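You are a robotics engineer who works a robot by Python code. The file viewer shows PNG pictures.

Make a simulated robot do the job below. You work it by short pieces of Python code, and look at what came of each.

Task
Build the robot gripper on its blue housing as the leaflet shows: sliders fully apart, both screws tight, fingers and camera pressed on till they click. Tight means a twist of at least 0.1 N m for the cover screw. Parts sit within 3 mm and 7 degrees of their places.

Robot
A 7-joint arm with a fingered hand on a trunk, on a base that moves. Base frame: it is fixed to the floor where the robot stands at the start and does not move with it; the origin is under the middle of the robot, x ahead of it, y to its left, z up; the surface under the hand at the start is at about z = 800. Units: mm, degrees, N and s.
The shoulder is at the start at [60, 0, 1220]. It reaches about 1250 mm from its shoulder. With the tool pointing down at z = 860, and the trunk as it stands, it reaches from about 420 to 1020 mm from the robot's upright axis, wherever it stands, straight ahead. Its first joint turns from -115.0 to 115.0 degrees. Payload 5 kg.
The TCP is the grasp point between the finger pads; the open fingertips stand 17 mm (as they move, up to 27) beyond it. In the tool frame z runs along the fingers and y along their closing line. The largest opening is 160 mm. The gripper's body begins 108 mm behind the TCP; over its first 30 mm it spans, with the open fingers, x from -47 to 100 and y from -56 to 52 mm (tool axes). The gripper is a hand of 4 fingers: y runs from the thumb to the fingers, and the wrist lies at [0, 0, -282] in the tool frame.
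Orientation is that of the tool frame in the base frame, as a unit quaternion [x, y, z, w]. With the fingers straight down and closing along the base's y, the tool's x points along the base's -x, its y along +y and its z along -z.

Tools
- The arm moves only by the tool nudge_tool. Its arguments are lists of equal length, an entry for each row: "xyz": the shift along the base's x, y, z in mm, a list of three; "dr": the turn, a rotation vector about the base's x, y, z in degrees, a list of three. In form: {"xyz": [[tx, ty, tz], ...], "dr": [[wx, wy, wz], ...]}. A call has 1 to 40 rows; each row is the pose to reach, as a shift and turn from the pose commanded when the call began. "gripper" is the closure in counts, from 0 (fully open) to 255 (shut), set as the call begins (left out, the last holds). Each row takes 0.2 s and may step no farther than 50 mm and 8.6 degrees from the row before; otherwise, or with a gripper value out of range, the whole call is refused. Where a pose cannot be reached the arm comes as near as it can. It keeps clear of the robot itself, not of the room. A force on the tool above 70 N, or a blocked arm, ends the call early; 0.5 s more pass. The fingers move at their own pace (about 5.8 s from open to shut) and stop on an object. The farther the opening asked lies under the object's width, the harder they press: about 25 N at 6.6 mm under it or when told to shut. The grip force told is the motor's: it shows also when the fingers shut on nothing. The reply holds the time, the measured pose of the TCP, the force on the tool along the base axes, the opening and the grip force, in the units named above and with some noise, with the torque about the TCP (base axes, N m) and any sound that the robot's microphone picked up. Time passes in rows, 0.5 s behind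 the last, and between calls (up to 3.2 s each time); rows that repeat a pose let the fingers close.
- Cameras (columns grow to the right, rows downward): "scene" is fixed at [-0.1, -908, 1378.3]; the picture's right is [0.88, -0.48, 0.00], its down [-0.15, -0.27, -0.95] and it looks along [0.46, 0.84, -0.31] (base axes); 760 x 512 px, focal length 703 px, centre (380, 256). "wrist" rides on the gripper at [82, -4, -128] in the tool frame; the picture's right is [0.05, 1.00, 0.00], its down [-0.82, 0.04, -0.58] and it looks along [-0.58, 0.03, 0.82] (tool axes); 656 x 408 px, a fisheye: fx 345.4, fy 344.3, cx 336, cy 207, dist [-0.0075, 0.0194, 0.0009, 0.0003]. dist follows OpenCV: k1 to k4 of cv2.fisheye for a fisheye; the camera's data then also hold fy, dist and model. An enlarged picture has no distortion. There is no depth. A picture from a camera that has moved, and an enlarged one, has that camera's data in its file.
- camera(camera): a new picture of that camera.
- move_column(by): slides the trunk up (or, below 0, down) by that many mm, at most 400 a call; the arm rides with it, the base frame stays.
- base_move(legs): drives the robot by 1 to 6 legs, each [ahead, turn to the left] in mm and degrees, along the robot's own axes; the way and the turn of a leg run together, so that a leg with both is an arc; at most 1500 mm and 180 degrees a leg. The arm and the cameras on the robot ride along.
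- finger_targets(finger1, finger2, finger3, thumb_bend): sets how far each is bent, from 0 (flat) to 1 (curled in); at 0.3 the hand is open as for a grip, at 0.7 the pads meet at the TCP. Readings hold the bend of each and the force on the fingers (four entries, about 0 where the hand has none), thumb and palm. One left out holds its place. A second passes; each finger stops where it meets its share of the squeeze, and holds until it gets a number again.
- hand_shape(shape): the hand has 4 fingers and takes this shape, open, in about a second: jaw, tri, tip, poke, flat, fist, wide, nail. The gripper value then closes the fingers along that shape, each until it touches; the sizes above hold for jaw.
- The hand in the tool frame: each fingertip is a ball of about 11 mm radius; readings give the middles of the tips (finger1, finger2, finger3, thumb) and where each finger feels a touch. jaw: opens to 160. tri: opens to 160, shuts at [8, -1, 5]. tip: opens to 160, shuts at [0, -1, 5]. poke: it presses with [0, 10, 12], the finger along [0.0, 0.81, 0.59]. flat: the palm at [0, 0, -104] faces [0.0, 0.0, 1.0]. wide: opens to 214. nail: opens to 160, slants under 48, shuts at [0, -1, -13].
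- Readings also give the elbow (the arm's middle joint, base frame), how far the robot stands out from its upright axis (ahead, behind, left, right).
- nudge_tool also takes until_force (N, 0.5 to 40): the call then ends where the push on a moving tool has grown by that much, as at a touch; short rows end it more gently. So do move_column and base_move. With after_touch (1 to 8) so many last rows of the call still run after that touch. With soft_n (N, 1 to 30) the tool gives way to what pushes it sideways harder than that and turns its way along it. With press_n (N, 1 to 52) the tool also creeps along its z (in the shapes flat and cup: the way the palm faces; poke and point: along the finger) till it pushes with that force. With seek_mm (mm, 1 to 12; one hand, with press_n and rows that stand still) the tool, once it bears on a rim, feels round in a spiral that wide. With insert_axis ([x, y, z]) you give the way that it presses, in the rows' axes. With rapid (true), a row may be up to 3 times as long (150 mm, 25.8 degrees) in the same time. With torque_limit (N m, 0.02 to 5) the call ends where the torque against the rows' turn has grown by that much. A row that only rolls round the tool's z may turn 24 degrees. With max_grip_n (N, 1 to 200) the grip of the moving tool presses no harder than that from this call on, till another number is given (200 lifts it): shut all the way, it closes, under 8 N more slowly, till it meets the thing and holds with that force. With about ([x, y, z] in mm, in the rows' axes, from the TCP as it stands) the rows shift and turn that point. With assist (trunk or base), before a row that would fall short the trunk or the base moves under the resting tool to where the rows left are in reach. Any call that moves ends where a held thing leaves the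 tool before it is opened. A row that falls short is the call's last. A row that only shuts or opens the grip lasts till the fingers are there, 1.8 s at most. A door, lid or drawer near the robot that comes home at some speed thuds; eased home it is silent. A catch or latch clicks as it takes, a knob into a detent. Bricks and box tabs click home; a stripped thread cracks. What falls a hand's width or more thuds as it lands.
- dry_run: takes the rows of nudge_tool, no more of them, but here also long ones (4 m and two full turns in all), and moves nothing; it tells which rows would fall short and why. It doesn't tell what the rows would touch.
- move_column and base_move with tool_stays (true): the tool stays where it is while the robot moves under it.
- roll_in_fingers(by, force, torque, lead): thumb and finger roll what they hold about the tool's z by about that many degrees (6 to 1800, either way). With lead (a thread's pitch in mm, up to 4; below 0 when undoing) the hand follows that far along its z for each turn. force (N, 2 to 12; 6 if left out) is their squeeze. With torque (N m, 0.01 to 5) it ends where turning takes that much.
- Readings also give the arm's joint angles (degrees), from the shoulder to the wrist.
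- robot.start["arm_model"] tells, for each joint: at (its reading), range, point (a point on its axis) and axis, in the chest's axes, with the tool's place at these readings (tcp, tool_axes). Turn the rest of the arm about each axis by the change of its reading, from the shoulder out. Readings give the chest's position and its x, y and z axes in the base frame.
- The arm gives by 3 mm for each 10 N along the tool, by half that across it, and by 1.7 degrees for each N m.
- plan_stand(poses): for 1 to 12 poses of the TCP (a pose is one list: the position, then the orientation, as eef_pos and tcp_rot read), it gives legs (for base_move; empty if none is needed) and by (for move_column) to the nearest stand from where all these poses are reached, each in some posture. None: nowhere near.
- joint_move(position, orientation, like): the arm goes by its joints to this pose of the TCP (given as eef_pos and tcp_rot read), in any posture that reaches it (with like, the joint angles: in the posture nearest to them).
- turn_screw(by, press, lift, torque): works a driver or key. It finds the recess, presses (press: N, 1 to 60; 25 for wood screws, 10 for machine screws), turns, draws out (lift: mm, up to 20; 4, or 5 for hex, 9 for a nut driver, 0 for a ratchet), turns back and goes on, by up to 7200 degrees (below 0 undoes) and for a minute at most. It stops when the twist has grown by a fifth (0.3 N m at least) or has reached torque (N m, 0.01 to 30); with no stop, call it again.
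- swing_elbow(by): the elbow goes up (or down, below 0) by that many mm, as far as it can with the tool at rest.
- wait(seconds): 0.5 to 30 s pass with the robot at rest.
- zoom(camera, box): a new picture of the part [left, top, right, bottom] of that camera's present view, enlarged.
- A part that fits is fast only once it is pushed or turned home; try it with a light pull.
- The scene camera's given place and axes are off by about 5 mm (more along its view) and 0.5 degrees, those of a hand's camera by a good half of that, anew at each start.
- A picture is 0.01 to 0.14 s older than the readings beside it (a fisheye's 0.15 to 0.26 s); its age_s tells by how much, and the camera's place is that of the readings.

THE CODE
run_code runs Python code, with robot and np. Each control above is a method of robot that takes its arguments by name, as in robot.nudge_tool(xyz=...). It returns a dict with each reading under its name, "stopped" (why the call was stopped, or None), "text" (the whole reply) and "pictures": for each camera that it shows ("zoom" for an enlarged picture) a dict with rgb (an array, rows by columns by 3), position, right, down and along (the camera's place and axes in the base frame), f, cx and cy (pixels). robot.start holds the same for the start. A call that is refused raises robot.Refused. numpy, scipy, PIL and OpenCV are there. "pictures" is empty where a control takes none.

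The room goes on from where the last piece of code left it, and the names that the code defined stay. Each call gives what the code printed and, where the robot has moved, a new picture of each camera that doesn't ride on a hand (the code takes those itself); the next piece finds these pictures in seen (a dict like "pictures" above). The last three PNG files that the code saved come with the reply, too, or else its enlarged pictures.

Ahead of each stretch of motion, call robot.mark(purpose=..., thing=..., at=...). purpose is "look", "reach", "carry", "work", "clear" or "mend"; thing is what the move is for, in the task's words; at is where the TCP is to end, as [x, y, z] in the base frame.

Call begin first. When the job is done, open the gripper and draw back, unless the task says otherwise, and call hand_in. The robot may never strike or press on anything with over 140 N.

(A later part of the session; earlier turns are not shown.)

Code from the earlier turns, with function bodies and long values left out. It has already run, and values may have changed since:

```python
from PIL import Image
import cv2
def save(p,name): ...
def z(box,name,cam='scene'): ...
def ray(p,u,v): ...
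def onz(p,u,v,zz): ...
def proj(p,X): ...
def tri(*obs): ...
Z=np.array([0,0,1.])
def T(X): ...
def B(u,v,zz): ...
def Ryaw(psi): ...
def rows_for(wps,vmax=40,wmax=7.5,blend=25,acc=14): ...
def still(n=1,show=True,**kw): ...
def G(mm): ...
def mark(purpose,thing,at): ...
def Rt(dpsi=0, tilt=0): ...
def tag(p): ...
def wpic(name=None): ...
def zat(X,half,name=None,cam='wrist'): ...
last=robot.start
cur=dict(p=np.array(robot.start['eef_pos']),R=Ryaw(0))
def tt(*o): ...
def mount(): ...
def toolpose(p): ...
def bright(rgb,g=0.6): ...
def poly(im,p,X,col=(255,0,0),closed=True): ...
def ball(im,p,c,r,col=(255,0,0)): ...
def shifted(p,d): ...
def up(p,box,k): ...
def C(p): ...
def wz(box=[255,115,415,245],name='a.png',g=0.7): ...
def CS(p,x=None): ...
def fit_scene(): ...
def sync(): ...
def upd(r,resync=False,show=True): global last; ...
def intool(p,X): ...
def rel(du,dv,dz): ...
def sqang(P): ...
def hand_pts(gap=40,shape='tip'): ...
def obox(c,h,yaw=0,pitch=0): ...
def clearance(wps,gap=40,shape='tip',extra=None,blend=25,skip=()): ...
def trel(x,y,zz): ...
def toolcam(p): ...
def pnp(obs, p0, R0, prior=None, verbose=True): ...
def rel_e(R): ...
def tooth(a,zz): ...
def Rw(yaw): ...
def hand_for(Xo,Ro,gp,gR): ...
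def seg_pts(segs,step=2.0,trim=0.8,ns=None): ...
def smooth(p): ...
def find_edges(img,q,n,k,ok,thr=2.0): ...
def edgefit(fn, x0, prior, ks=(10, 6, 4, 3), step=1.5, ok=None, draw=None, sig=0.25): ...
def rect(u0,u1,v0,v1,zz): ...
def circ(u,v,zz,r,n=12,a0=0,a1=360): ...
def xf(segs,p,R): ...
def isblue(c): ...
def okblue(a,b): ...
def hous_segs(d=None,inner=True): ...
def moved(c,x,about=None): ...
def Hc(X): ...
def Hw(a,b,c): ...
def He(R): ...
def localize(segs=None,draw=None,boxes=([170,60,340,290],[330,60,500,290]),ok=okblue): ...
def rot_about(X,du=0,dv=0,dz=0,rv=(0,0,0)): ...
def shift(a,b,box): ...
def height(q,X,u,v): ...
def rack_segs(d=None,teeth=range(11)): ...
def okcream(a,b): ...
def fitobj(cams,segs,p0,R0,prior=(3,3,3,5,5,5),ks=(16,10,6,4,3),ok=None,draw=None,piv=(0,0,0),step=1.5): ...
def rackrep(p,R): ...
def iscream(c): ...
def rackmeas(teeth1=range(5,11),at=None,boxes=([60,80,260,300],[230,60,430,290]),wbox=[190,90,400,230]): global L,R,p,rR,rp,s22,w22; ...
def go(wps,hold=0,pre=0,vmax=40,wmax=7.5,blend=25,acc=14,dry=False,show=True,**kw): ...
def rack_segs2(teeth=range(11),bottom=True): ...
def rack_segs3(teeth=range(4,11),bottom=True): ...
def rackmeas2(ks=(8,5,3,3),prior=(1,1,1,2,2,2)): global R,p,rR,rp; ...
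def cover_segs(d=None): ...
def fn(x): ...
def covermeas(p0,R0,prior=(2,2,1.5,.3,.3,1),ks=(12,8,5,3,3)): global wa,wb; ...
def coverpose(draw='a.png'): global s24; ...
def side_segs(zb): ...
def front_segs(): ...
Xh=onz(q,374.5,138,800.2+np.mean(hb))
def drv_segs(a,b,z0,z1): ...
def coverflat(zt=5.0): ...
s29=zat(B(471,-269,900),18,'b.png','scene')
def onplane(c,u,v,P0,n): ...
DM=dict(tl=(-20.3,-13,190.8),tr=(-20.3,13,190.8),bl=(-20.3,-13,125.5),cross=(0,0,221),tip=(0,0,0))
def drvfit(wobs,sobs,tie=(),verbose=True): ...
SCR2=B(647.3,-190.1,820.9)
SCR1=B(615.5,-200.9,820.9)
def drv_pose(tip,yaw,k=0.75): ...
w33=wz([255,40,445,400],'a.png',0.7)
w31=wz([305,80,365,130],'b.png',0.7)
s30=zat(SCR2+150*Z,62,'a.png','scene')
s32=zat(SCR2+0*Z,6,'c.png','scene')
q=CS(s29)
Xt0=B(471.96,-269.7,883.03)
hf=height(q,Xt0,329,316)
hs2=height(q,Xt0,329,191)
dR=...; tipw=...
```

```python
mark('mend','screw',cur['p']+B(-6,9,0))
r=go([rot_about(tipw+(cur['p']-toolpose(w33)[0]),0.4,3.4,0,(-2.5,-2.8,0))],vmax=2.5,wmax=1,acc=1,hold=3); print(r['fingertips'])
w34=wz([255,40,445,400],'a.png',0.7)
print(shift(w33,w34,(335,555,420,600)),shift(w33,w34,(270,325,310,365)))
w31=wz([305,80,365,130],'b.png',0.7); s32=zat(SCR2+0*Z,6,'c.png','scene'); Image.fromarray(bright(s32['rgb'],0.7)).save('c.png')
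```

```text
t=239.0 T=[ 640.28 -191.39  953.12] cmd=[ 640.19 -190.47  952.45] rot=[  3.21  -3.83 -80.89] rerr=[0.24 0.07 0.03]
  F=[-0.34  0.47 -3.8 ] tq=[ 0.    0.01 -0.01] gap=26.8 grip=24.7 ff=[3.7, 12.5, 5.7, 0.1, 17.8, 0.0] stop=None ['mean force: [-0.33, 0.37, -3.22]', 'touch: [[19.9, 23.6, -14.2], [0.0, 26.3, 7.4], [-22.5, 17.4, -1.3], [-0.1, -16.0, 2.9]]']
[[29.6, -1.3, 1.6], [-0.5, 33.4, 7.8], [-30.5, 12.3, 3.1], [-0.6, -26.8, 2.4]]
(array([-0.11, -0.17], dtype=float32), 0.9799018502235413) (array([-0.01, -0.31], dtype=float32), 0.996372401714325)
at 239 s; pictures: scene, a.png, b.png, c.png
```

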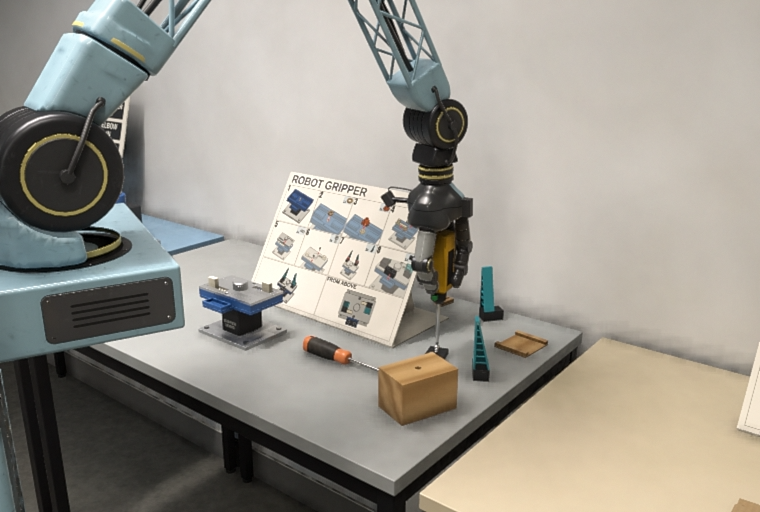

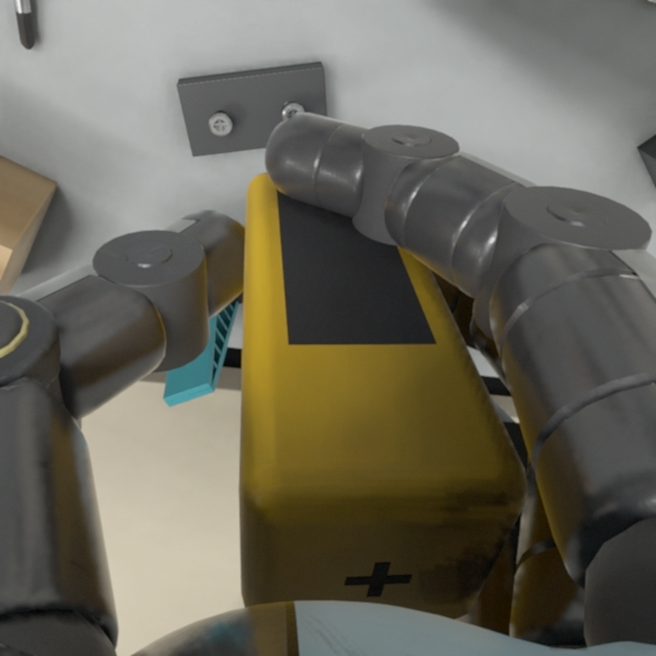

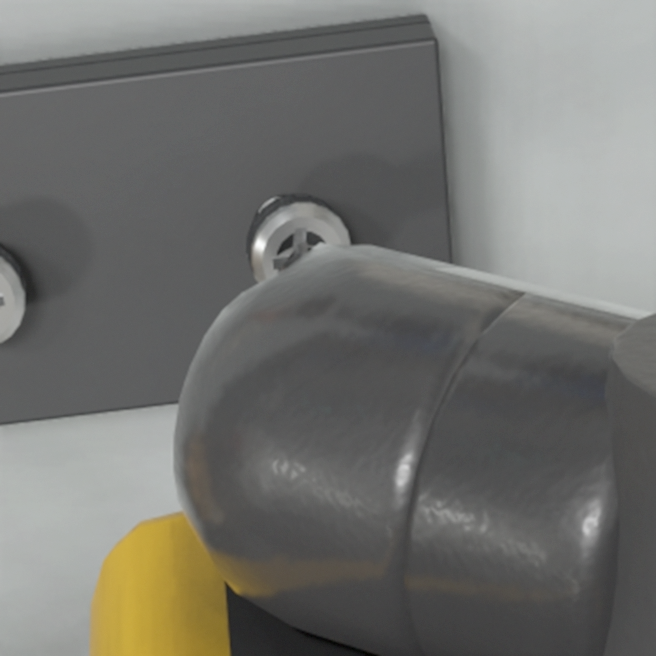

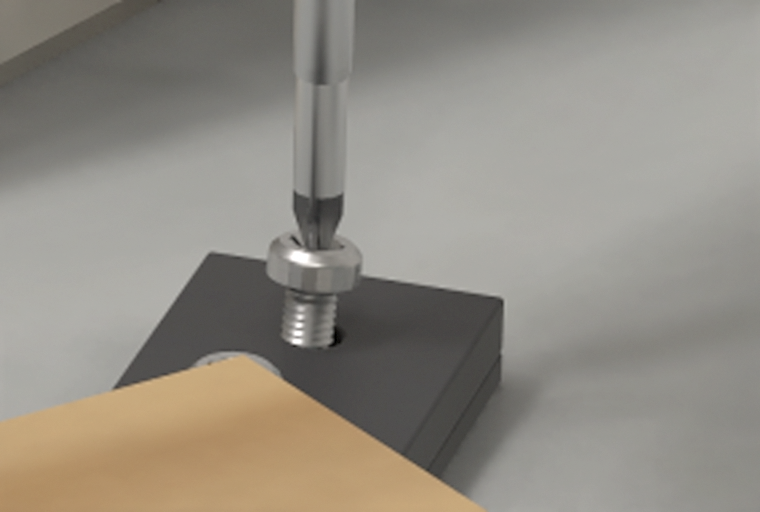

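```python
mark('work','screw',cur['p']-2*Z)
r=go([(rel(0,0,-3.5),None)],vmax=0.8,acc=0.8,until_force=3,hold=1); print(r['fingertips'])
w31=wz([305,80,365,130],'b.png',0.7); s32=zat(SCR2+0*Z,6,'c.png','scene'); Image.fromarray(bright(s32['rgb'],0.7)).save('c.png')
```

```text
t=240.5 T=[ 639.84 -191.75  950.65] cmd=[ 639.84 -191.75  950.65] rot=[  3.13  -3.81 -80.96] rerr=[0. 0. 0.]
  F=[-0.5   0.11 -1.4 ] tq=[ 0.02  0.05 -0.03] gap=26.8 grip=24.8 ff=[3.7, 12.6, 5.6, 0.0, 18.0, 0.0] stop=stopped in row 5: the force on the tool changed by as much as was asked; the commanded pose now lies on the row's line, as far along as the tool got ['touch: [[20.2, 23.2, -14.3], [0.7, 26.4, 6.5], [-22.0, 18.2, -0.7], [0.3, -16.1, 3.0]]']
[[29.6, -1.3, 1.6], [-0.5, 33.4, 7.8], [-30.5, 12.3, 3.1], [-0.6, -26.8, 2.4]]
at 240 s; pictures: scene, b.png, c.png
```

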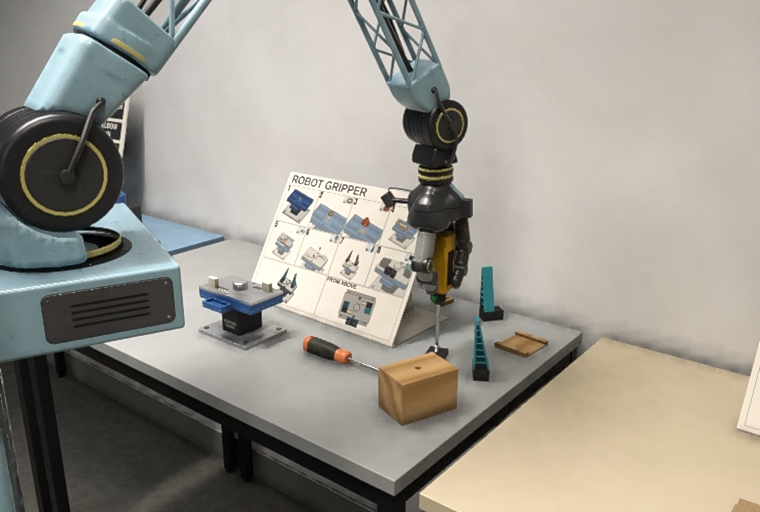

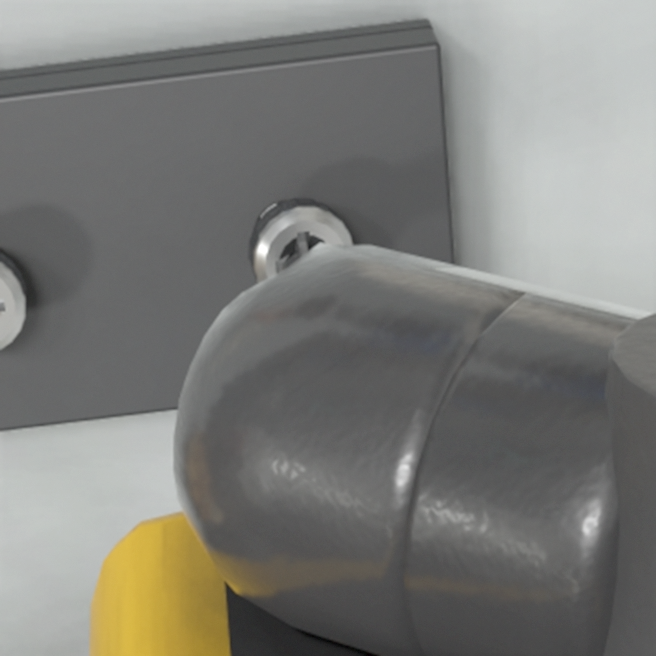

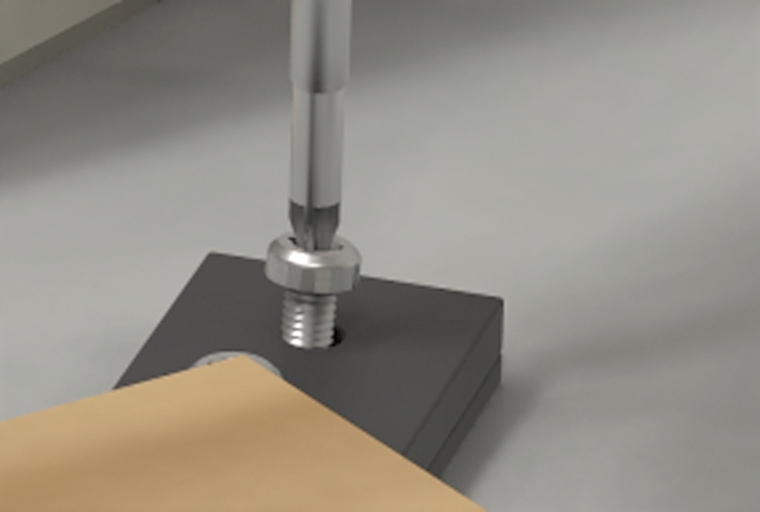

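```python
mark('carry','screw',Hw(35.4,0,160))
r=go([(rel(0,0,14),None)],vmax=3,acc=1,hold=2)
w31=wz([305,80,365,130],'b.png',0.7); s32=zat(SCR2+5*Z,6,'c.png','scene'); Image.fromarray(bright(s32['rgb'],0.7)).save('c.png')
```

```text
t=242.4 T=[ 640.85 -192.06  965.37] cmd=[ 640.19 -190.47  964.65] rot=[  3.15  -3.84 -80.97] rerr=[ 0.19  0.1  -0.05]
  F=[-0.72  0.09 -2.8 ] tq=[0.02 0.   0.01] gap=26.8 grip=24.6 ff=[3.7, 12.6, 5.6, 0.0, 17.8, 0.0] stop=None ['mean force: [0.24, 0.22, -3.23]', 'touch: [[19.0, 23.2, -14.4], [0.1, 25.6, 6.8], [-22.1, 17.8, -1.1], [0.4, -16.0, 2.8]]']
at 242 s; pictures: scene, b.png, c.png
```

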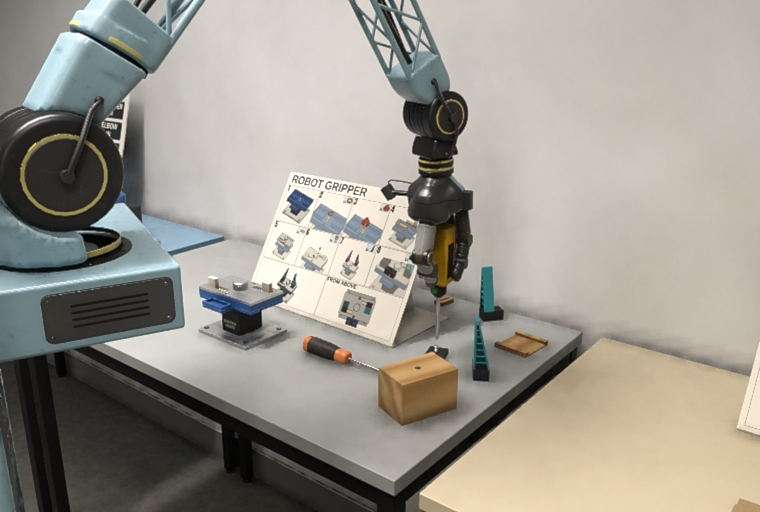

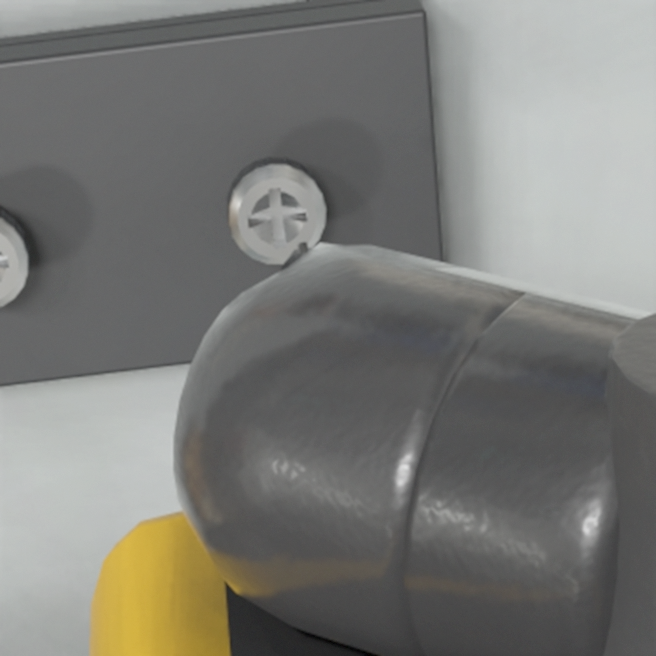

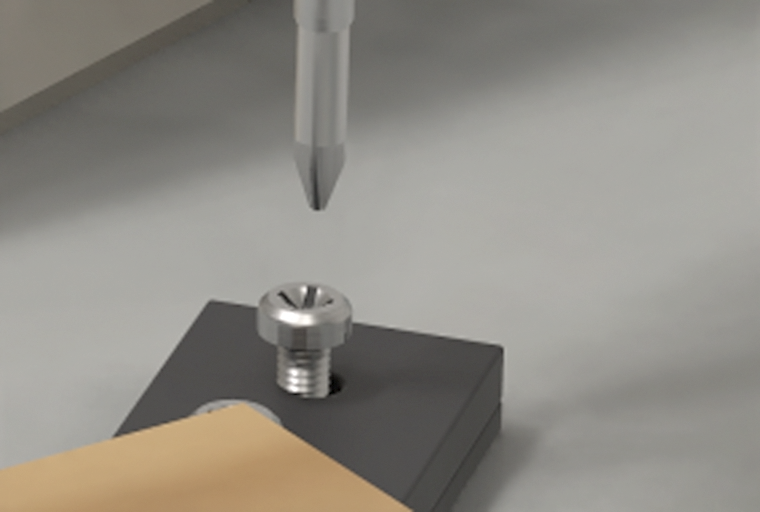

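```python
wv=wz([320,88,348,112],'b.png',0.6)
a=tt((C(w31),277,214),(CS(s32),306,297)); b=tt((C(w31),302,253),(CS(s32),317,209)); print(T(a-b),intool(w31,b))
tp,tR=toolpose(w31); print(T((tR*dR).apply(Z))*57.3)
sv=zat(SCR2+5*Z,3,'c.png','scene'); Image.fromarray(cv2.resize(bright(sv['rgb'],0.7)[120:420,200:420],None,fx=3,fy=3,interpolation=cv2.INTER_CUBIC)).save('c.png')
```

```text
[ 645.45 -190.82  821.52] [0.31, 0.31]
[ 647.41 -191.06  832.09] [0.64, 0.64]
[ -1.97   0.23 -10.57] [  1.84  -3.81 133.38]
[ 0.04 -0.15 57.3 ]
at 242 s; pictures: b.png, c.png
```

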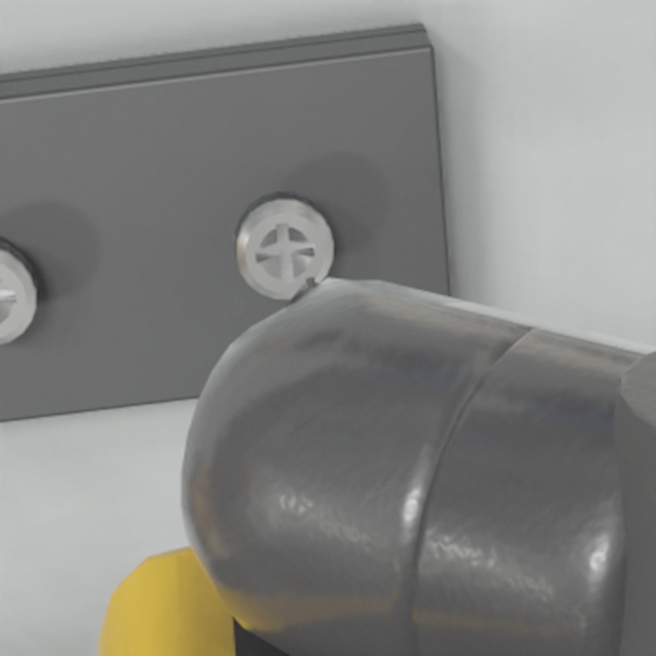

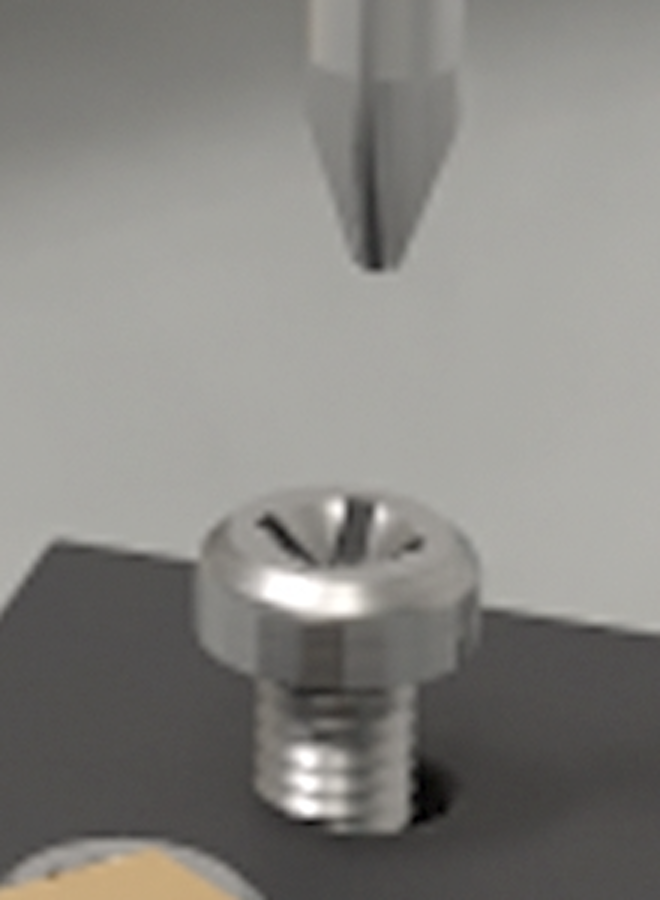

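```python
mark('mend','screw',cur['p']-14*Z)
r=go([(rel(-1.9,0.3,-6),None),(rel(-1.9,0.3,-18),None)],vmax=2,acc=0.7,blend=3,until_force=5,hold=1); print(r['fingertips'])
w31=wz([305,80,365,130],'b.png',0.7); s32=zat(SCR2+0*Z,6,'c.png','scene'); Image.fromarray(bright(s32['rgb'],0.7)).save('c.png')
```

```text
t=245.3 T=[ 639.83 -192.32  950.96] cmd=[ 639.83 -192.32  950.96] rot=[  3.29  -3.83 -80.88] rerr=[0. 0. 0.]
  F=[ 0.11 -0.26 -1.4 ] tq=[ 0.01 -0.03  0.  ] gap=26.8 grip=24.8 ff=[3.7, 12.6, 5.6, 0.0, 18.3, 0.1] stop=stopped in row 12: the force on the tool changed by as much as was asked; the commanded pose now lies on the row's line, as far along as the tool got ['touch: [[19.5, 23.1, -13.9], [0.0, 26.0, 6.9], [-21.6, 18.2, -0.6], [0.7, -16.1, 3.7]]']
[[29.6, -1.3, 1.6], [-0.5, 33.4, 7.8], [-30.5, 12.3, 3.1], [-0.6, -26.8, 2.4]]
at 245 s; pictures: scene, b.png, c.png
```

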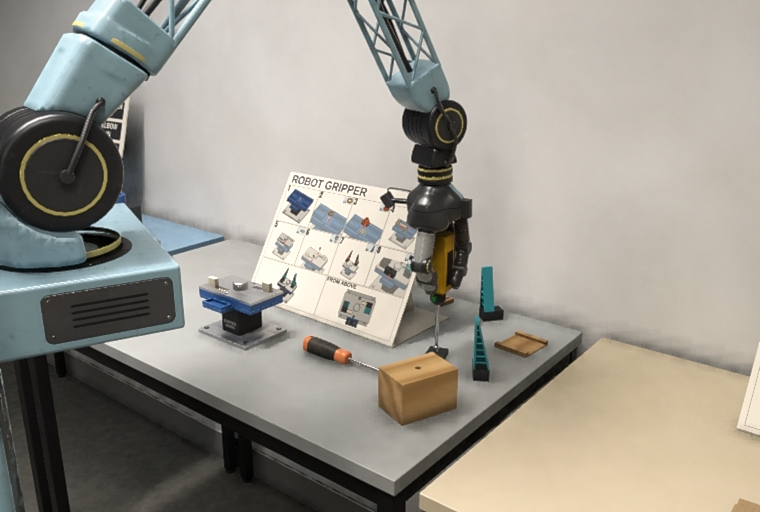

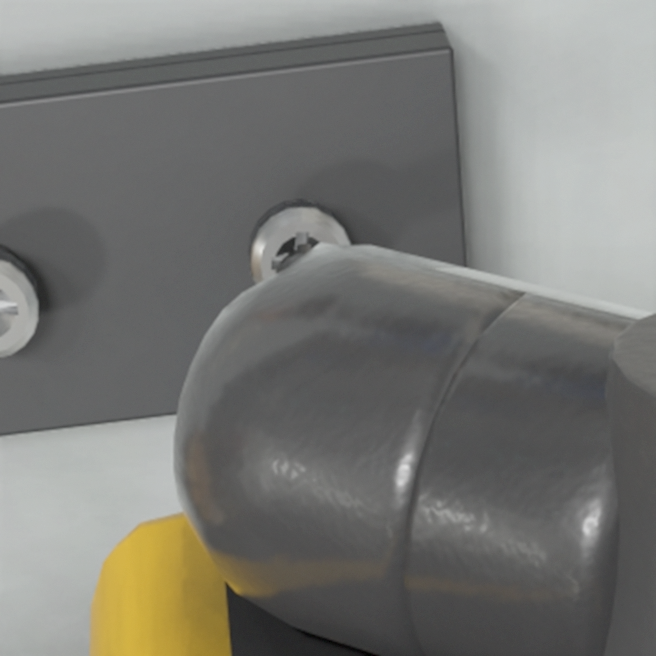

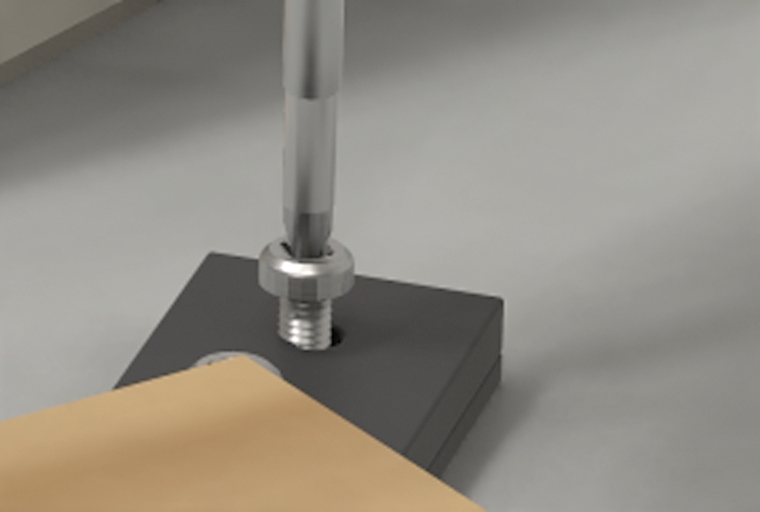

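```python
mark('carry','screw',Hw(35.4,0,160))
r=go([(rel(0,0,13),None)],vmax=2.5,acc=0.7,hold=2)
w31=wz([305,80,365,130],'b.png',0.7); s32=zat(SCR2+5*Z,6,'c.png','scene'); Image.fromarray(bright(s32['rgb'],0.7)).save('c.png')
```

```text
t=247.4 T=[ 638.38 -190.96  964.4 ] cmd=[ 638.29 -190.17  963.97] rot=[  3.14  -3.77 -80.86] rerr=[0.23 0.15 0.06]
  F=[ 0.28 -0.12 -2.6 ] tq=[-0.    0.02  0.  ] gap=26.8 grip=25.3 ff=[3.7, 12.8, 5.5, 0.0, 18.1, 0.0] stop=None ['mean force: [-0.19, -0.08, -2.75]', 'touch: [[20.5, 23.0, -13.9], [0.1, 26.1, 6.6], [-21.8, 18.3, -0.7], [0.0, -15.4, 3.4]]']
at 247 s; pictures: scene, b.png, c.png
```

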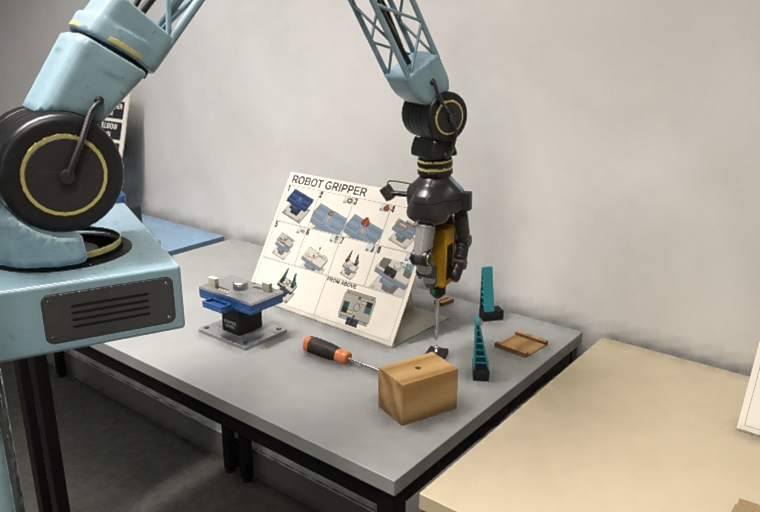

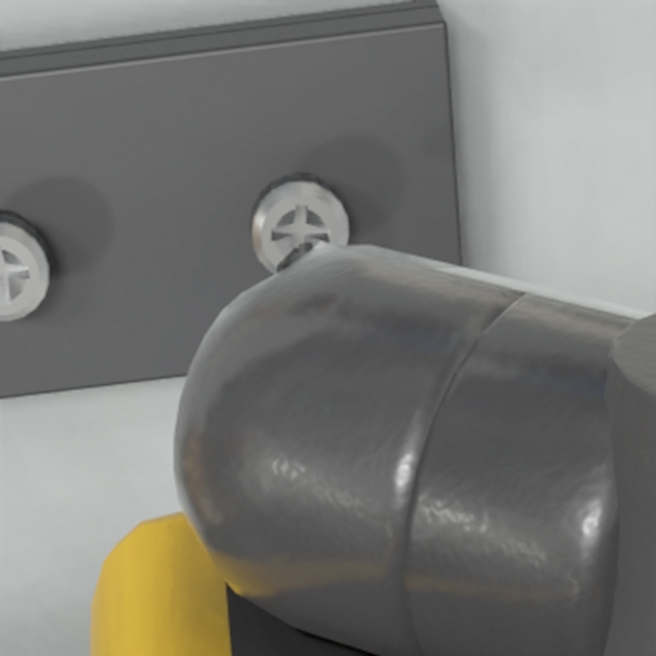

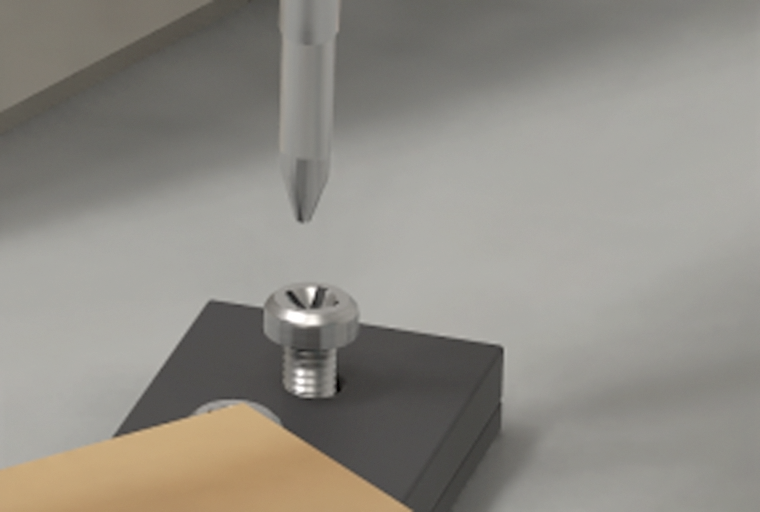

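```python
dp=np.array([1.9,-4.3,133.4])
def drv_pose(tip,yaw): return hand_for(tip,Rw(yaw),dp,dR)
hp,hR=drv_pose(Xh+7*Z,-20.5)
mark('mend','electric screwdriver',hp-72*Z)
wps=[(rel(0,0,65),None),(hp+B(30,12,22),hR),(hp+12*Z,None),(hp,None)]
BIT=[[dp[0],dp[1],zz,3] for zz in (60,80,100,120,131)]
clearance(wps,gap=36,shape='jaw',extra=BIT,blend=20,skip=('drv',))
r=go(wps,vmax=28,wmax=7,acc=7,blend=20,hold=3); print(r['fingertips'])
w31=wz([305,80,365,130],'b.png',0.7); s29=zat(Xh+10*Z,10,'c.png','scene')
```

```text
clr blk (np.float64(6.2), [469.0, -275.0, 1010.0], [2.0, -4.0, 131.0])
  clr screws (np.float64(14.0), [638.0, -190.0, 970.0], [2.0, -4.0, 131.0])
  clr table (np.float64(36.0), [638.0, -190.0, 970.0], [2.0, -4.0, 131.0])
  clr leaf (np.float64(49.5), [638.0, -190.0, 970.0], [30.0, 29.0, 6.0])
  clr f1 (np.float64(67.4), [606.0, -207.0, 1030.0], [2.0, -4.0, 131.0])
t=251.3 T=[ 471.56 -277.02 1009.  ] cmd=[ 469.42 -275.27 1010.11] rot=[  4.12  -1.46 -19.94] rerr=[-0.11  0.3  -0.11]
  F=[-0.5   0.11 -3.7 ] tq=[-0.01  0.01  0.  ] gap=26.8 grip=24.6 ff=[3.8, 12.6, 5.4, 0.0, 17.9, 0.0] stop=None ['mean force: [0.2, -0.29, -3.34]', 'touch: [[19.4, 22.2, -14.3], [0.1, 26.1, 7.2], [-21.3, 18.4, -0.3], [0.0, -16.2, 3.4]]']
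[[29.6, -1.3, 1.6], [-0.5, 33.4, 7.8], [-30.5, 12.3, 3.1], [-0.6, -26.8, 2.4]]
at 251 s; pictures: scene, b.png, c.png
```

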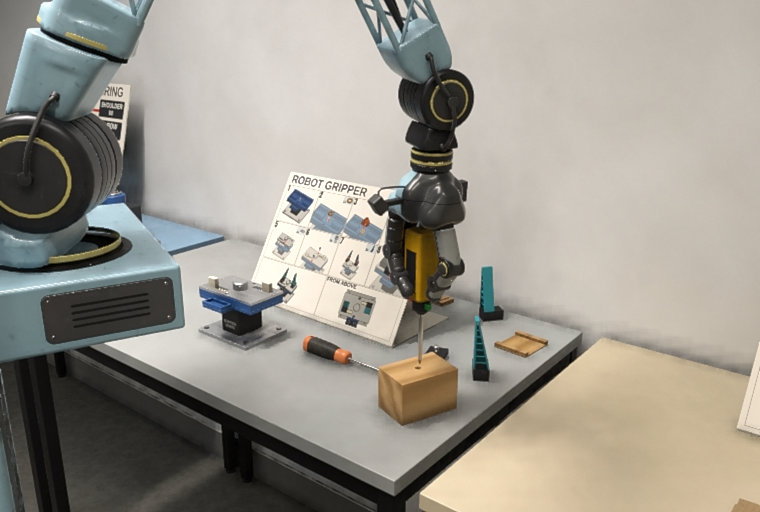

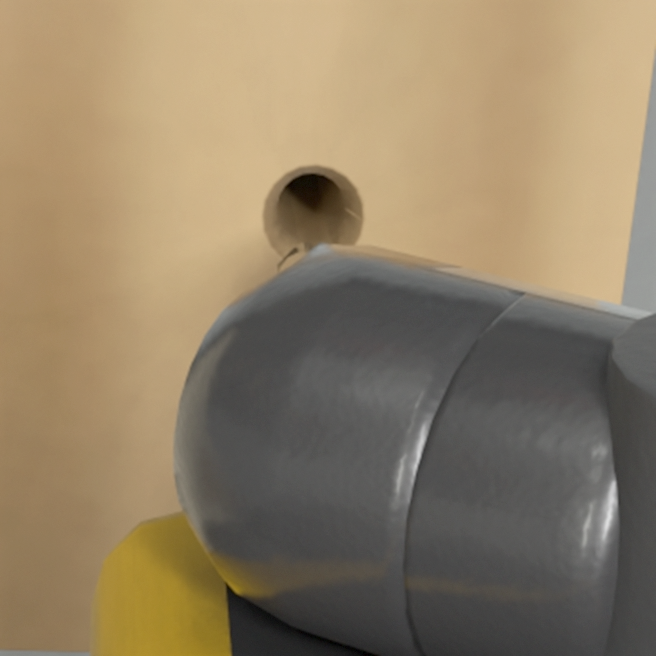

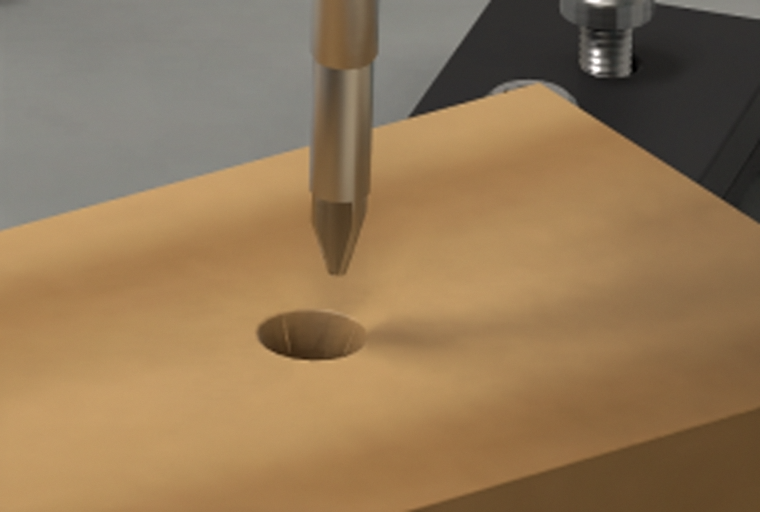

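```python
a=tt((C(w31),314,215),(CS(s29),312,335)); b=tt((C(w31),301,253),(CS(s29),337,273)); d=T(a-b); print(d,intool(w31,b))
r=go([(rel(d[0],d[1],-4),None),(rel(d[0],d[1],d[2]-66.5),None)],vmax=5,acc=1.5,blend=3,until_force=6); print(r['fingertips'])
s27=tag(z([365,215,475,372],'c.png'))
```

```text
[ 472.95 -268.93  869.03] [0.16, 0.16]
[ 474.05 -271.14  876.08] [0.03, 0.03]
[-1.1   2.21 -7.05] [  1.34  -3.59 133.02]
t=255.7 T=[ 469.31 -273.82  937.81] cmd=[ 469.31 -273.82  937.81] rot=[  3.98  -1.46 -19.9 ] rerr=[0. 0. 0.]
  F=[-1.38 -0.93 -3.  ] tq=[-0.03  0.05  0.  ] gap=26.4 grip=24.7 ff=[3.8, 12.3, 5.6, 0.0, 18.4, 0.0] stop=stopped in row 18: the force on the tool changed by as much as was asked; the commanded pose now lies on the row's line, as far along as the tool got ['touch: [[19.2, 23.3, -14.3], [0.1, 25.1, 7.1], [-22.0, 18.3, -2.0], [-1.2, -16.0, 3.0]]']
[[29.6, -1.3, 1.6], [-0.5, 33.4, 7.8], [-30.5, 12.3, 3.1], [-0.6, -26.8, 2.4]]
at 256 s; pictures: scene, c.png
```

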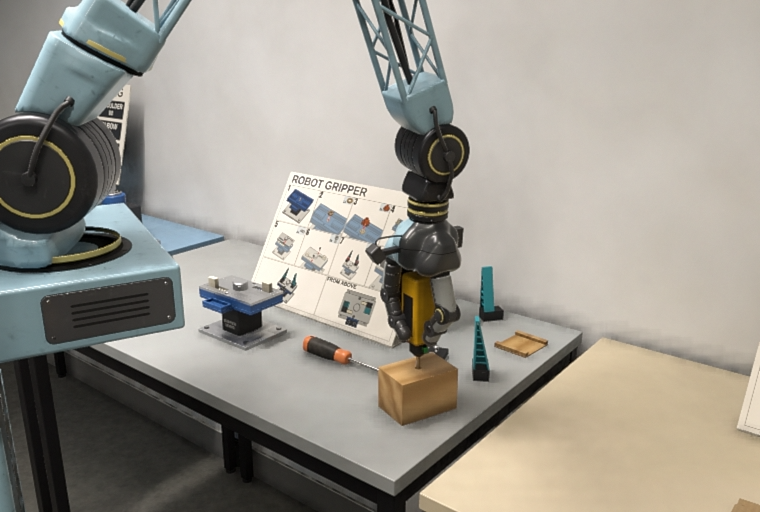

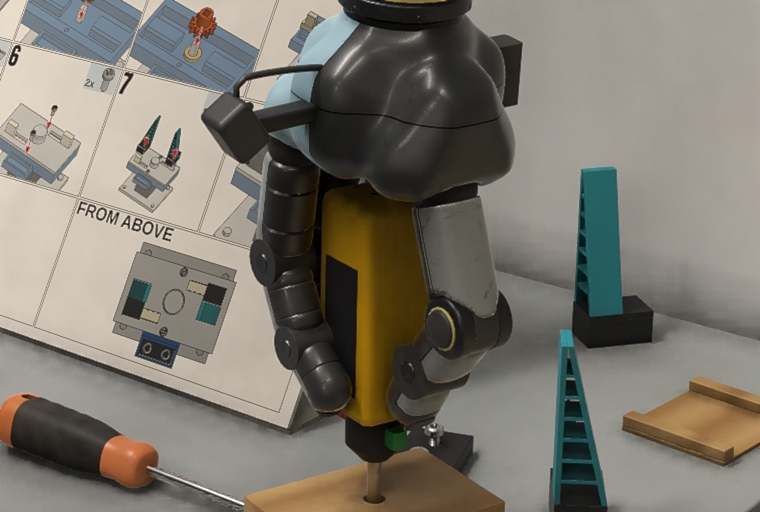

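```python
mark('clear','electric screwdriver',B(471,-268,1060))
r=go([(B(470.5,-269,938.5),Rt(-20.3))],gripper=G(62),wmax=1.2,vmax=2,acc=0.5,pre=2,hold=1); print(r['fingertips'])
s27=tag(z([365,215,475,372],'c.png'))
```

```text
t=259.6 T=[ 470.85 -268.19  937.96] cmd=[ 470.5 -269.   938.5] rot=[  0.09   0.03 -20.16] rerr=[0.09 0.01 0.14]
  F=[ 0.3  0.2 -0.1] tq=[-0.   -0.05  0.01] gap=62.9 grip=0.0 ff=[0.0, 0.0, 0.0, 0.0, 0.1, 0.1] stop=None []
[[30.1, 42.5, 5.7], [-0.2, 42.1, 6.3], [-30.0, 40.7, 6.9], [0.2, -42.8, 3.4]]
at 260 s; pictures: scene, c.png
```

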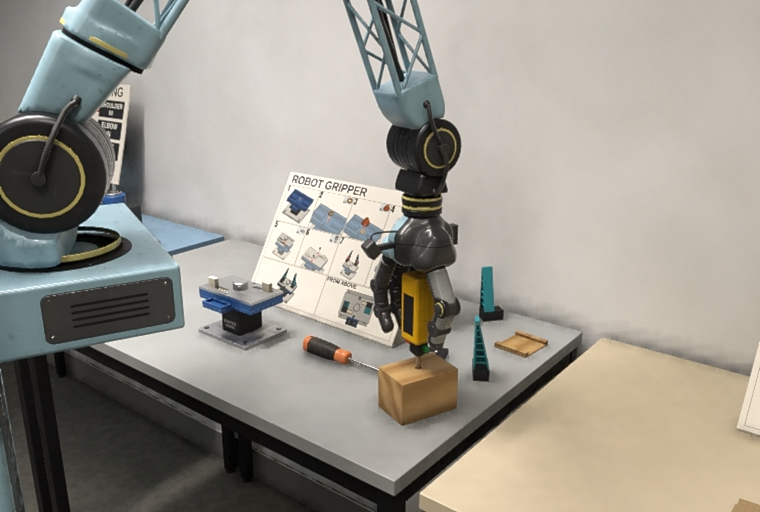

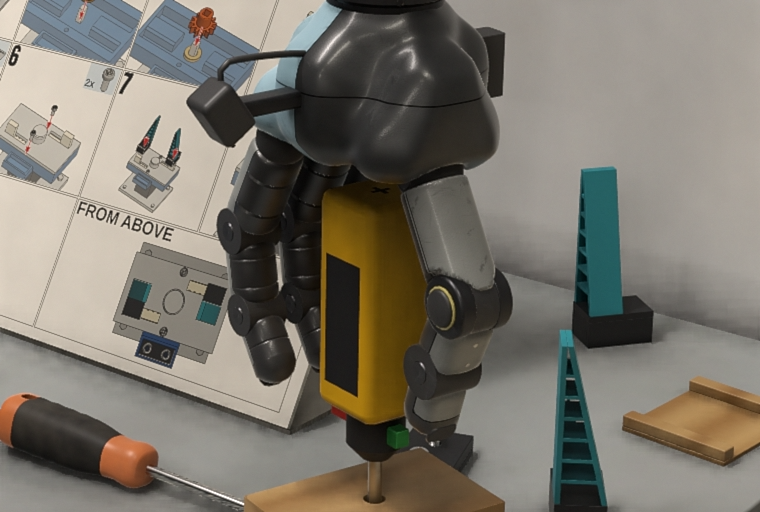

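```python
r=go([(rel(0,0,128),None)],show=False)
SCR2=B(646.6,-190.5,821.2)
mark('reach','screw',SCR2-3*Z)
r=upd(robot.hand_shape(shape='nail'),show=False)
wps=[(B(600,-200,1055),Rt(20)),(B(646,-191,950),Rt(45)),(B(646.5,-190.5,836),None)]
clearance(wps,gap=100,blend=30,skip=('screws',))
r=go(wps,vmax=30,acc=8,blend=30,gripper=G(14),hold=3); print(r['fingertips'],r['joint angles'])
w35=wz([285,125,385,225],'a.png',0.8); s35=zat(SCR2+8*Z,10,'c.png','scene')
```

```text
clr cover (np.float64(15.3), [646.0, -190.0, 836.0], [0.0, -63.0, 4.0])
  clr table (np.float64(18.0), [646.0, -190.0, 836.0], [0.0, 61.0, 6.0])
  clr drv (np.float64(24.4), [502.0, -252.0, 1064.0], [0.0, -63.0, 4.0])
  clr leaf (np.float64(28.6), [646.0, -190.0, 836.0], [-30.0, 108.0, -2.0])
  clr foot (np.float64(31.5), [646.0, -190.0, 836.0], [-30.0, 108.0, -2.0])
t=266.3 T=[ 648.46 -189.45  838.03] cmd=[ 646.5 -190.5  836. ] rot=[-0.33  0.07 45.01] rerr=[-0.33 -0.06  0.01]
  F=[-0.22 -0.01  0.7 ] tq=[-0.02 -0.   -0.01] gap=14.3 grip=0.0 ff=[0.1, 0.0, 0.0, 0.1, 0.0, 0.1] stop=None ['mean force: [0.15, -0.2, -0.27]']
[[28.9, 125.2, -15.3], [0.6, 17.2, -12.1], [-29.9, 116.0, -8.7], [0.0, -19.6, -13.7]] [5.5, 48.8, 16.5, 109.8, -30.1, 25.6, -125.1]
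at 266 s; pictures: scene, a.png, c.png
```

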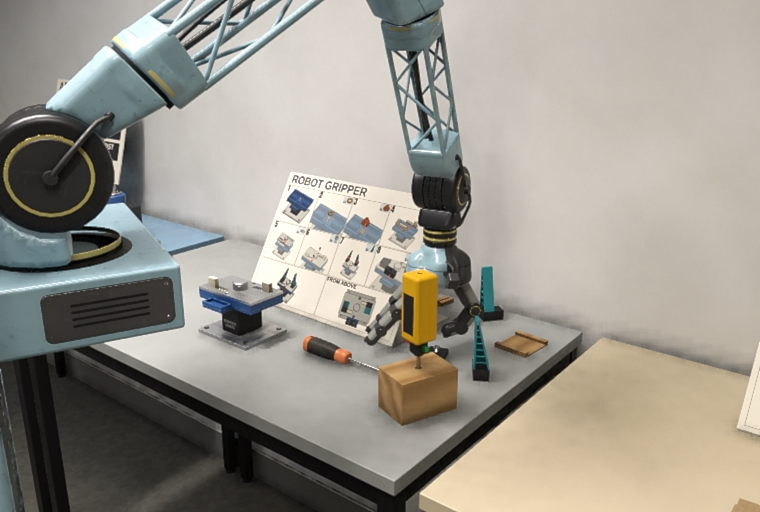

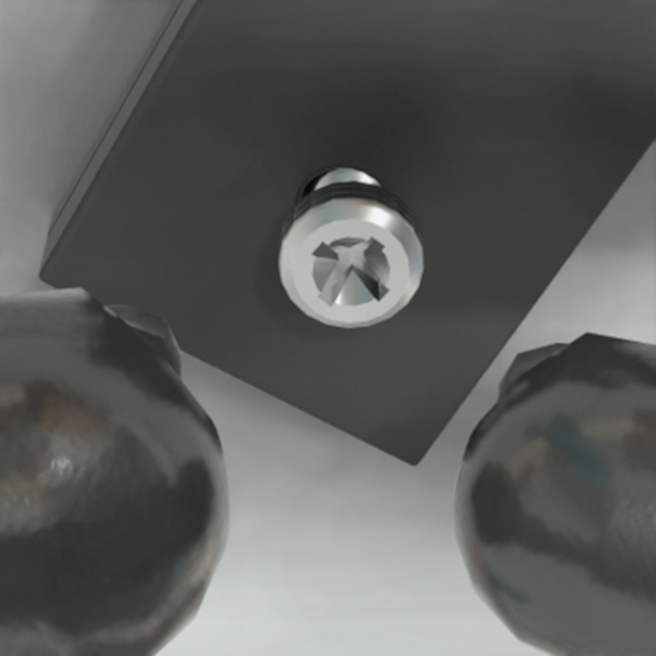

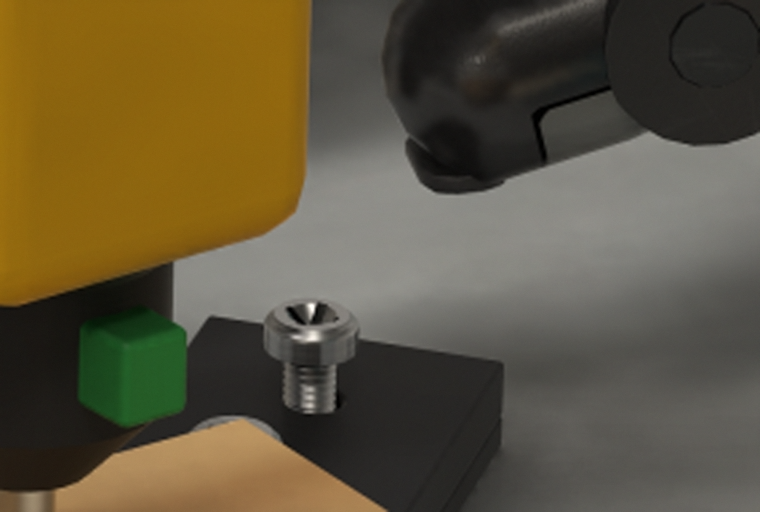

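```python
a=tt((C(w35),351,270),(CS(s35),313,313)); d=intool(w35,a); print(d)
q=CS(s35); tp,tR=toolpose(w35); print(proj(q,tp+tR.apply([0,-19.8,-13.7])), 'seen thumb centre approx (496,68)')
r=go([(trel(d[0]-0.6,d[1]-0.5,8),None),(trel(d[0]-0.6,d[1]-0.5,d[2]+3.2),None)],vmax=6,acc=2.5,blend=4,gripper=G(12),hold=3); print(r['fingertips'])
w36=wz([285,125,385,225],'a.png',0.8); s36=zat(SCR2+8*Z,10,'c.png','scene'); Image.fromarray(bright(s36['rgb'],0.7)).save('c.png')
```

```text
[ 647.37 -189.53  820.49] [0.57, 0.57]
[ 0.77  0.8  17.54]
[488.91  51.86] seen thumb centre approx (496,68)
t=268.1 T=[ 647.58 -188.26  817.62] cmd=[ 646.17 -190.4   815.26] rot=[-0.1   0.11 44.9 ] rerr=[-0.13  0.06 -0.1 ]
  F=[-0.71  0.63 -0.5 ] tq=[0.01 0.01 0.02] gap=12.0 grip=0.1 ff=[0.1, 0.0, 0.0, 0.2, 0.0, 0.1] stop=None ['mean force: [-0.16, -0.11, -0.09]']
[[28.9, 125.2, -15.3], [0.4, 15.9, -11.7], [-29.8, 124.7, -14.8], [0.5, -19.1, -14.2]]
at 268 s; pictures: scene, a.png, c.png
```

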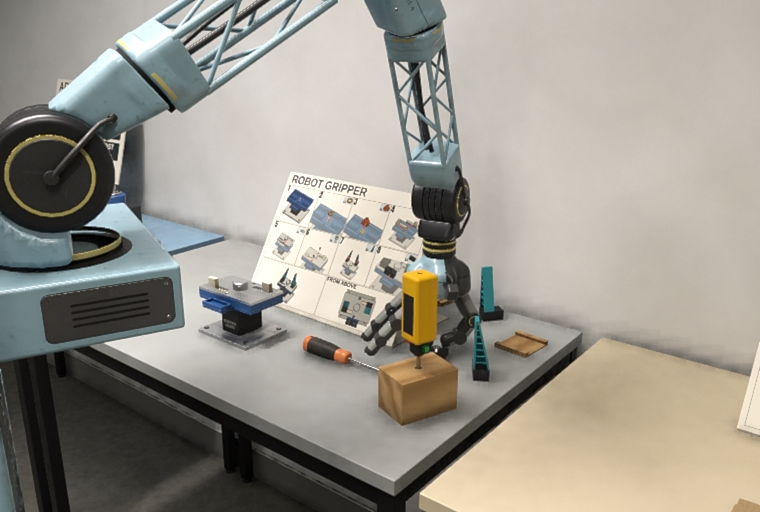

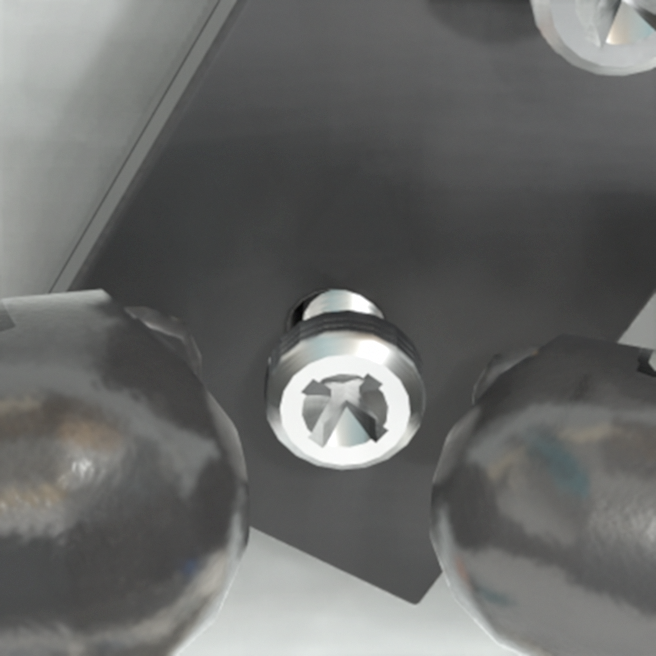

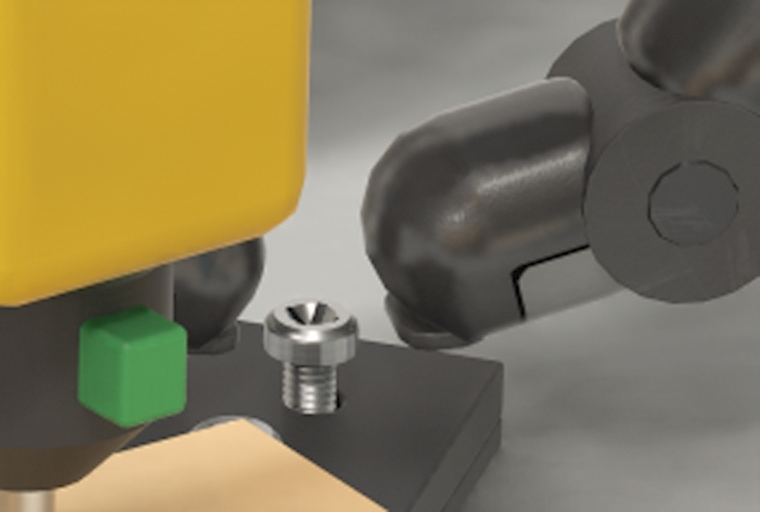

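```python
a=tt((C(w36),346,411),(CS(s36),313,313)); d=intool(w36,a); print(d)
r=go([(trel(0,0,1.6),None)],hold=1,show=False)
r=still(3,gripper=255,max_grip_n=5); print(r['fingertips'])
w36=wz([285,125,385,225],'a.png',0.8); s36=zat(SCR2+8*Z,10,'c.png','scene'); Image.fromarray(bright(s36['rgb'],0.7)).save('c.png')
```

```text
[ 646.64 -189.41  820.92] [1.09, 1.09]
[ 1.48 -0.15 -3.3 ]
t=270.4 T=[ 647.2  -189.09  816.36] cmd=[ 646.17 -190.4   813.66] rot=[-0.22  0.02 45.  ] rerr=[-0.21 -0.06  0.  ]
  F=[-0.62  0.59  0.6 ] tq=[-0.   -0.03  0.01] gap=3.3 grip=4.4 ff=[0.1, 4.7, 0.1, 0.0, 4.4, 0.0] stop=None ['mean force: [0.09, 0.12, 0.82]', 'touch: [-, [0.9, 4.4, -3.5], -, [1.0, -5.7, -3.6]]']
[[29.9, 104.3, 0.0], [-0.2, 11.9, -11.8], [-29.7, 107.4, -2.5], [0.4, -15.1, -14.0]]
at 270 s; pictures: scene, a.png, c.png
```

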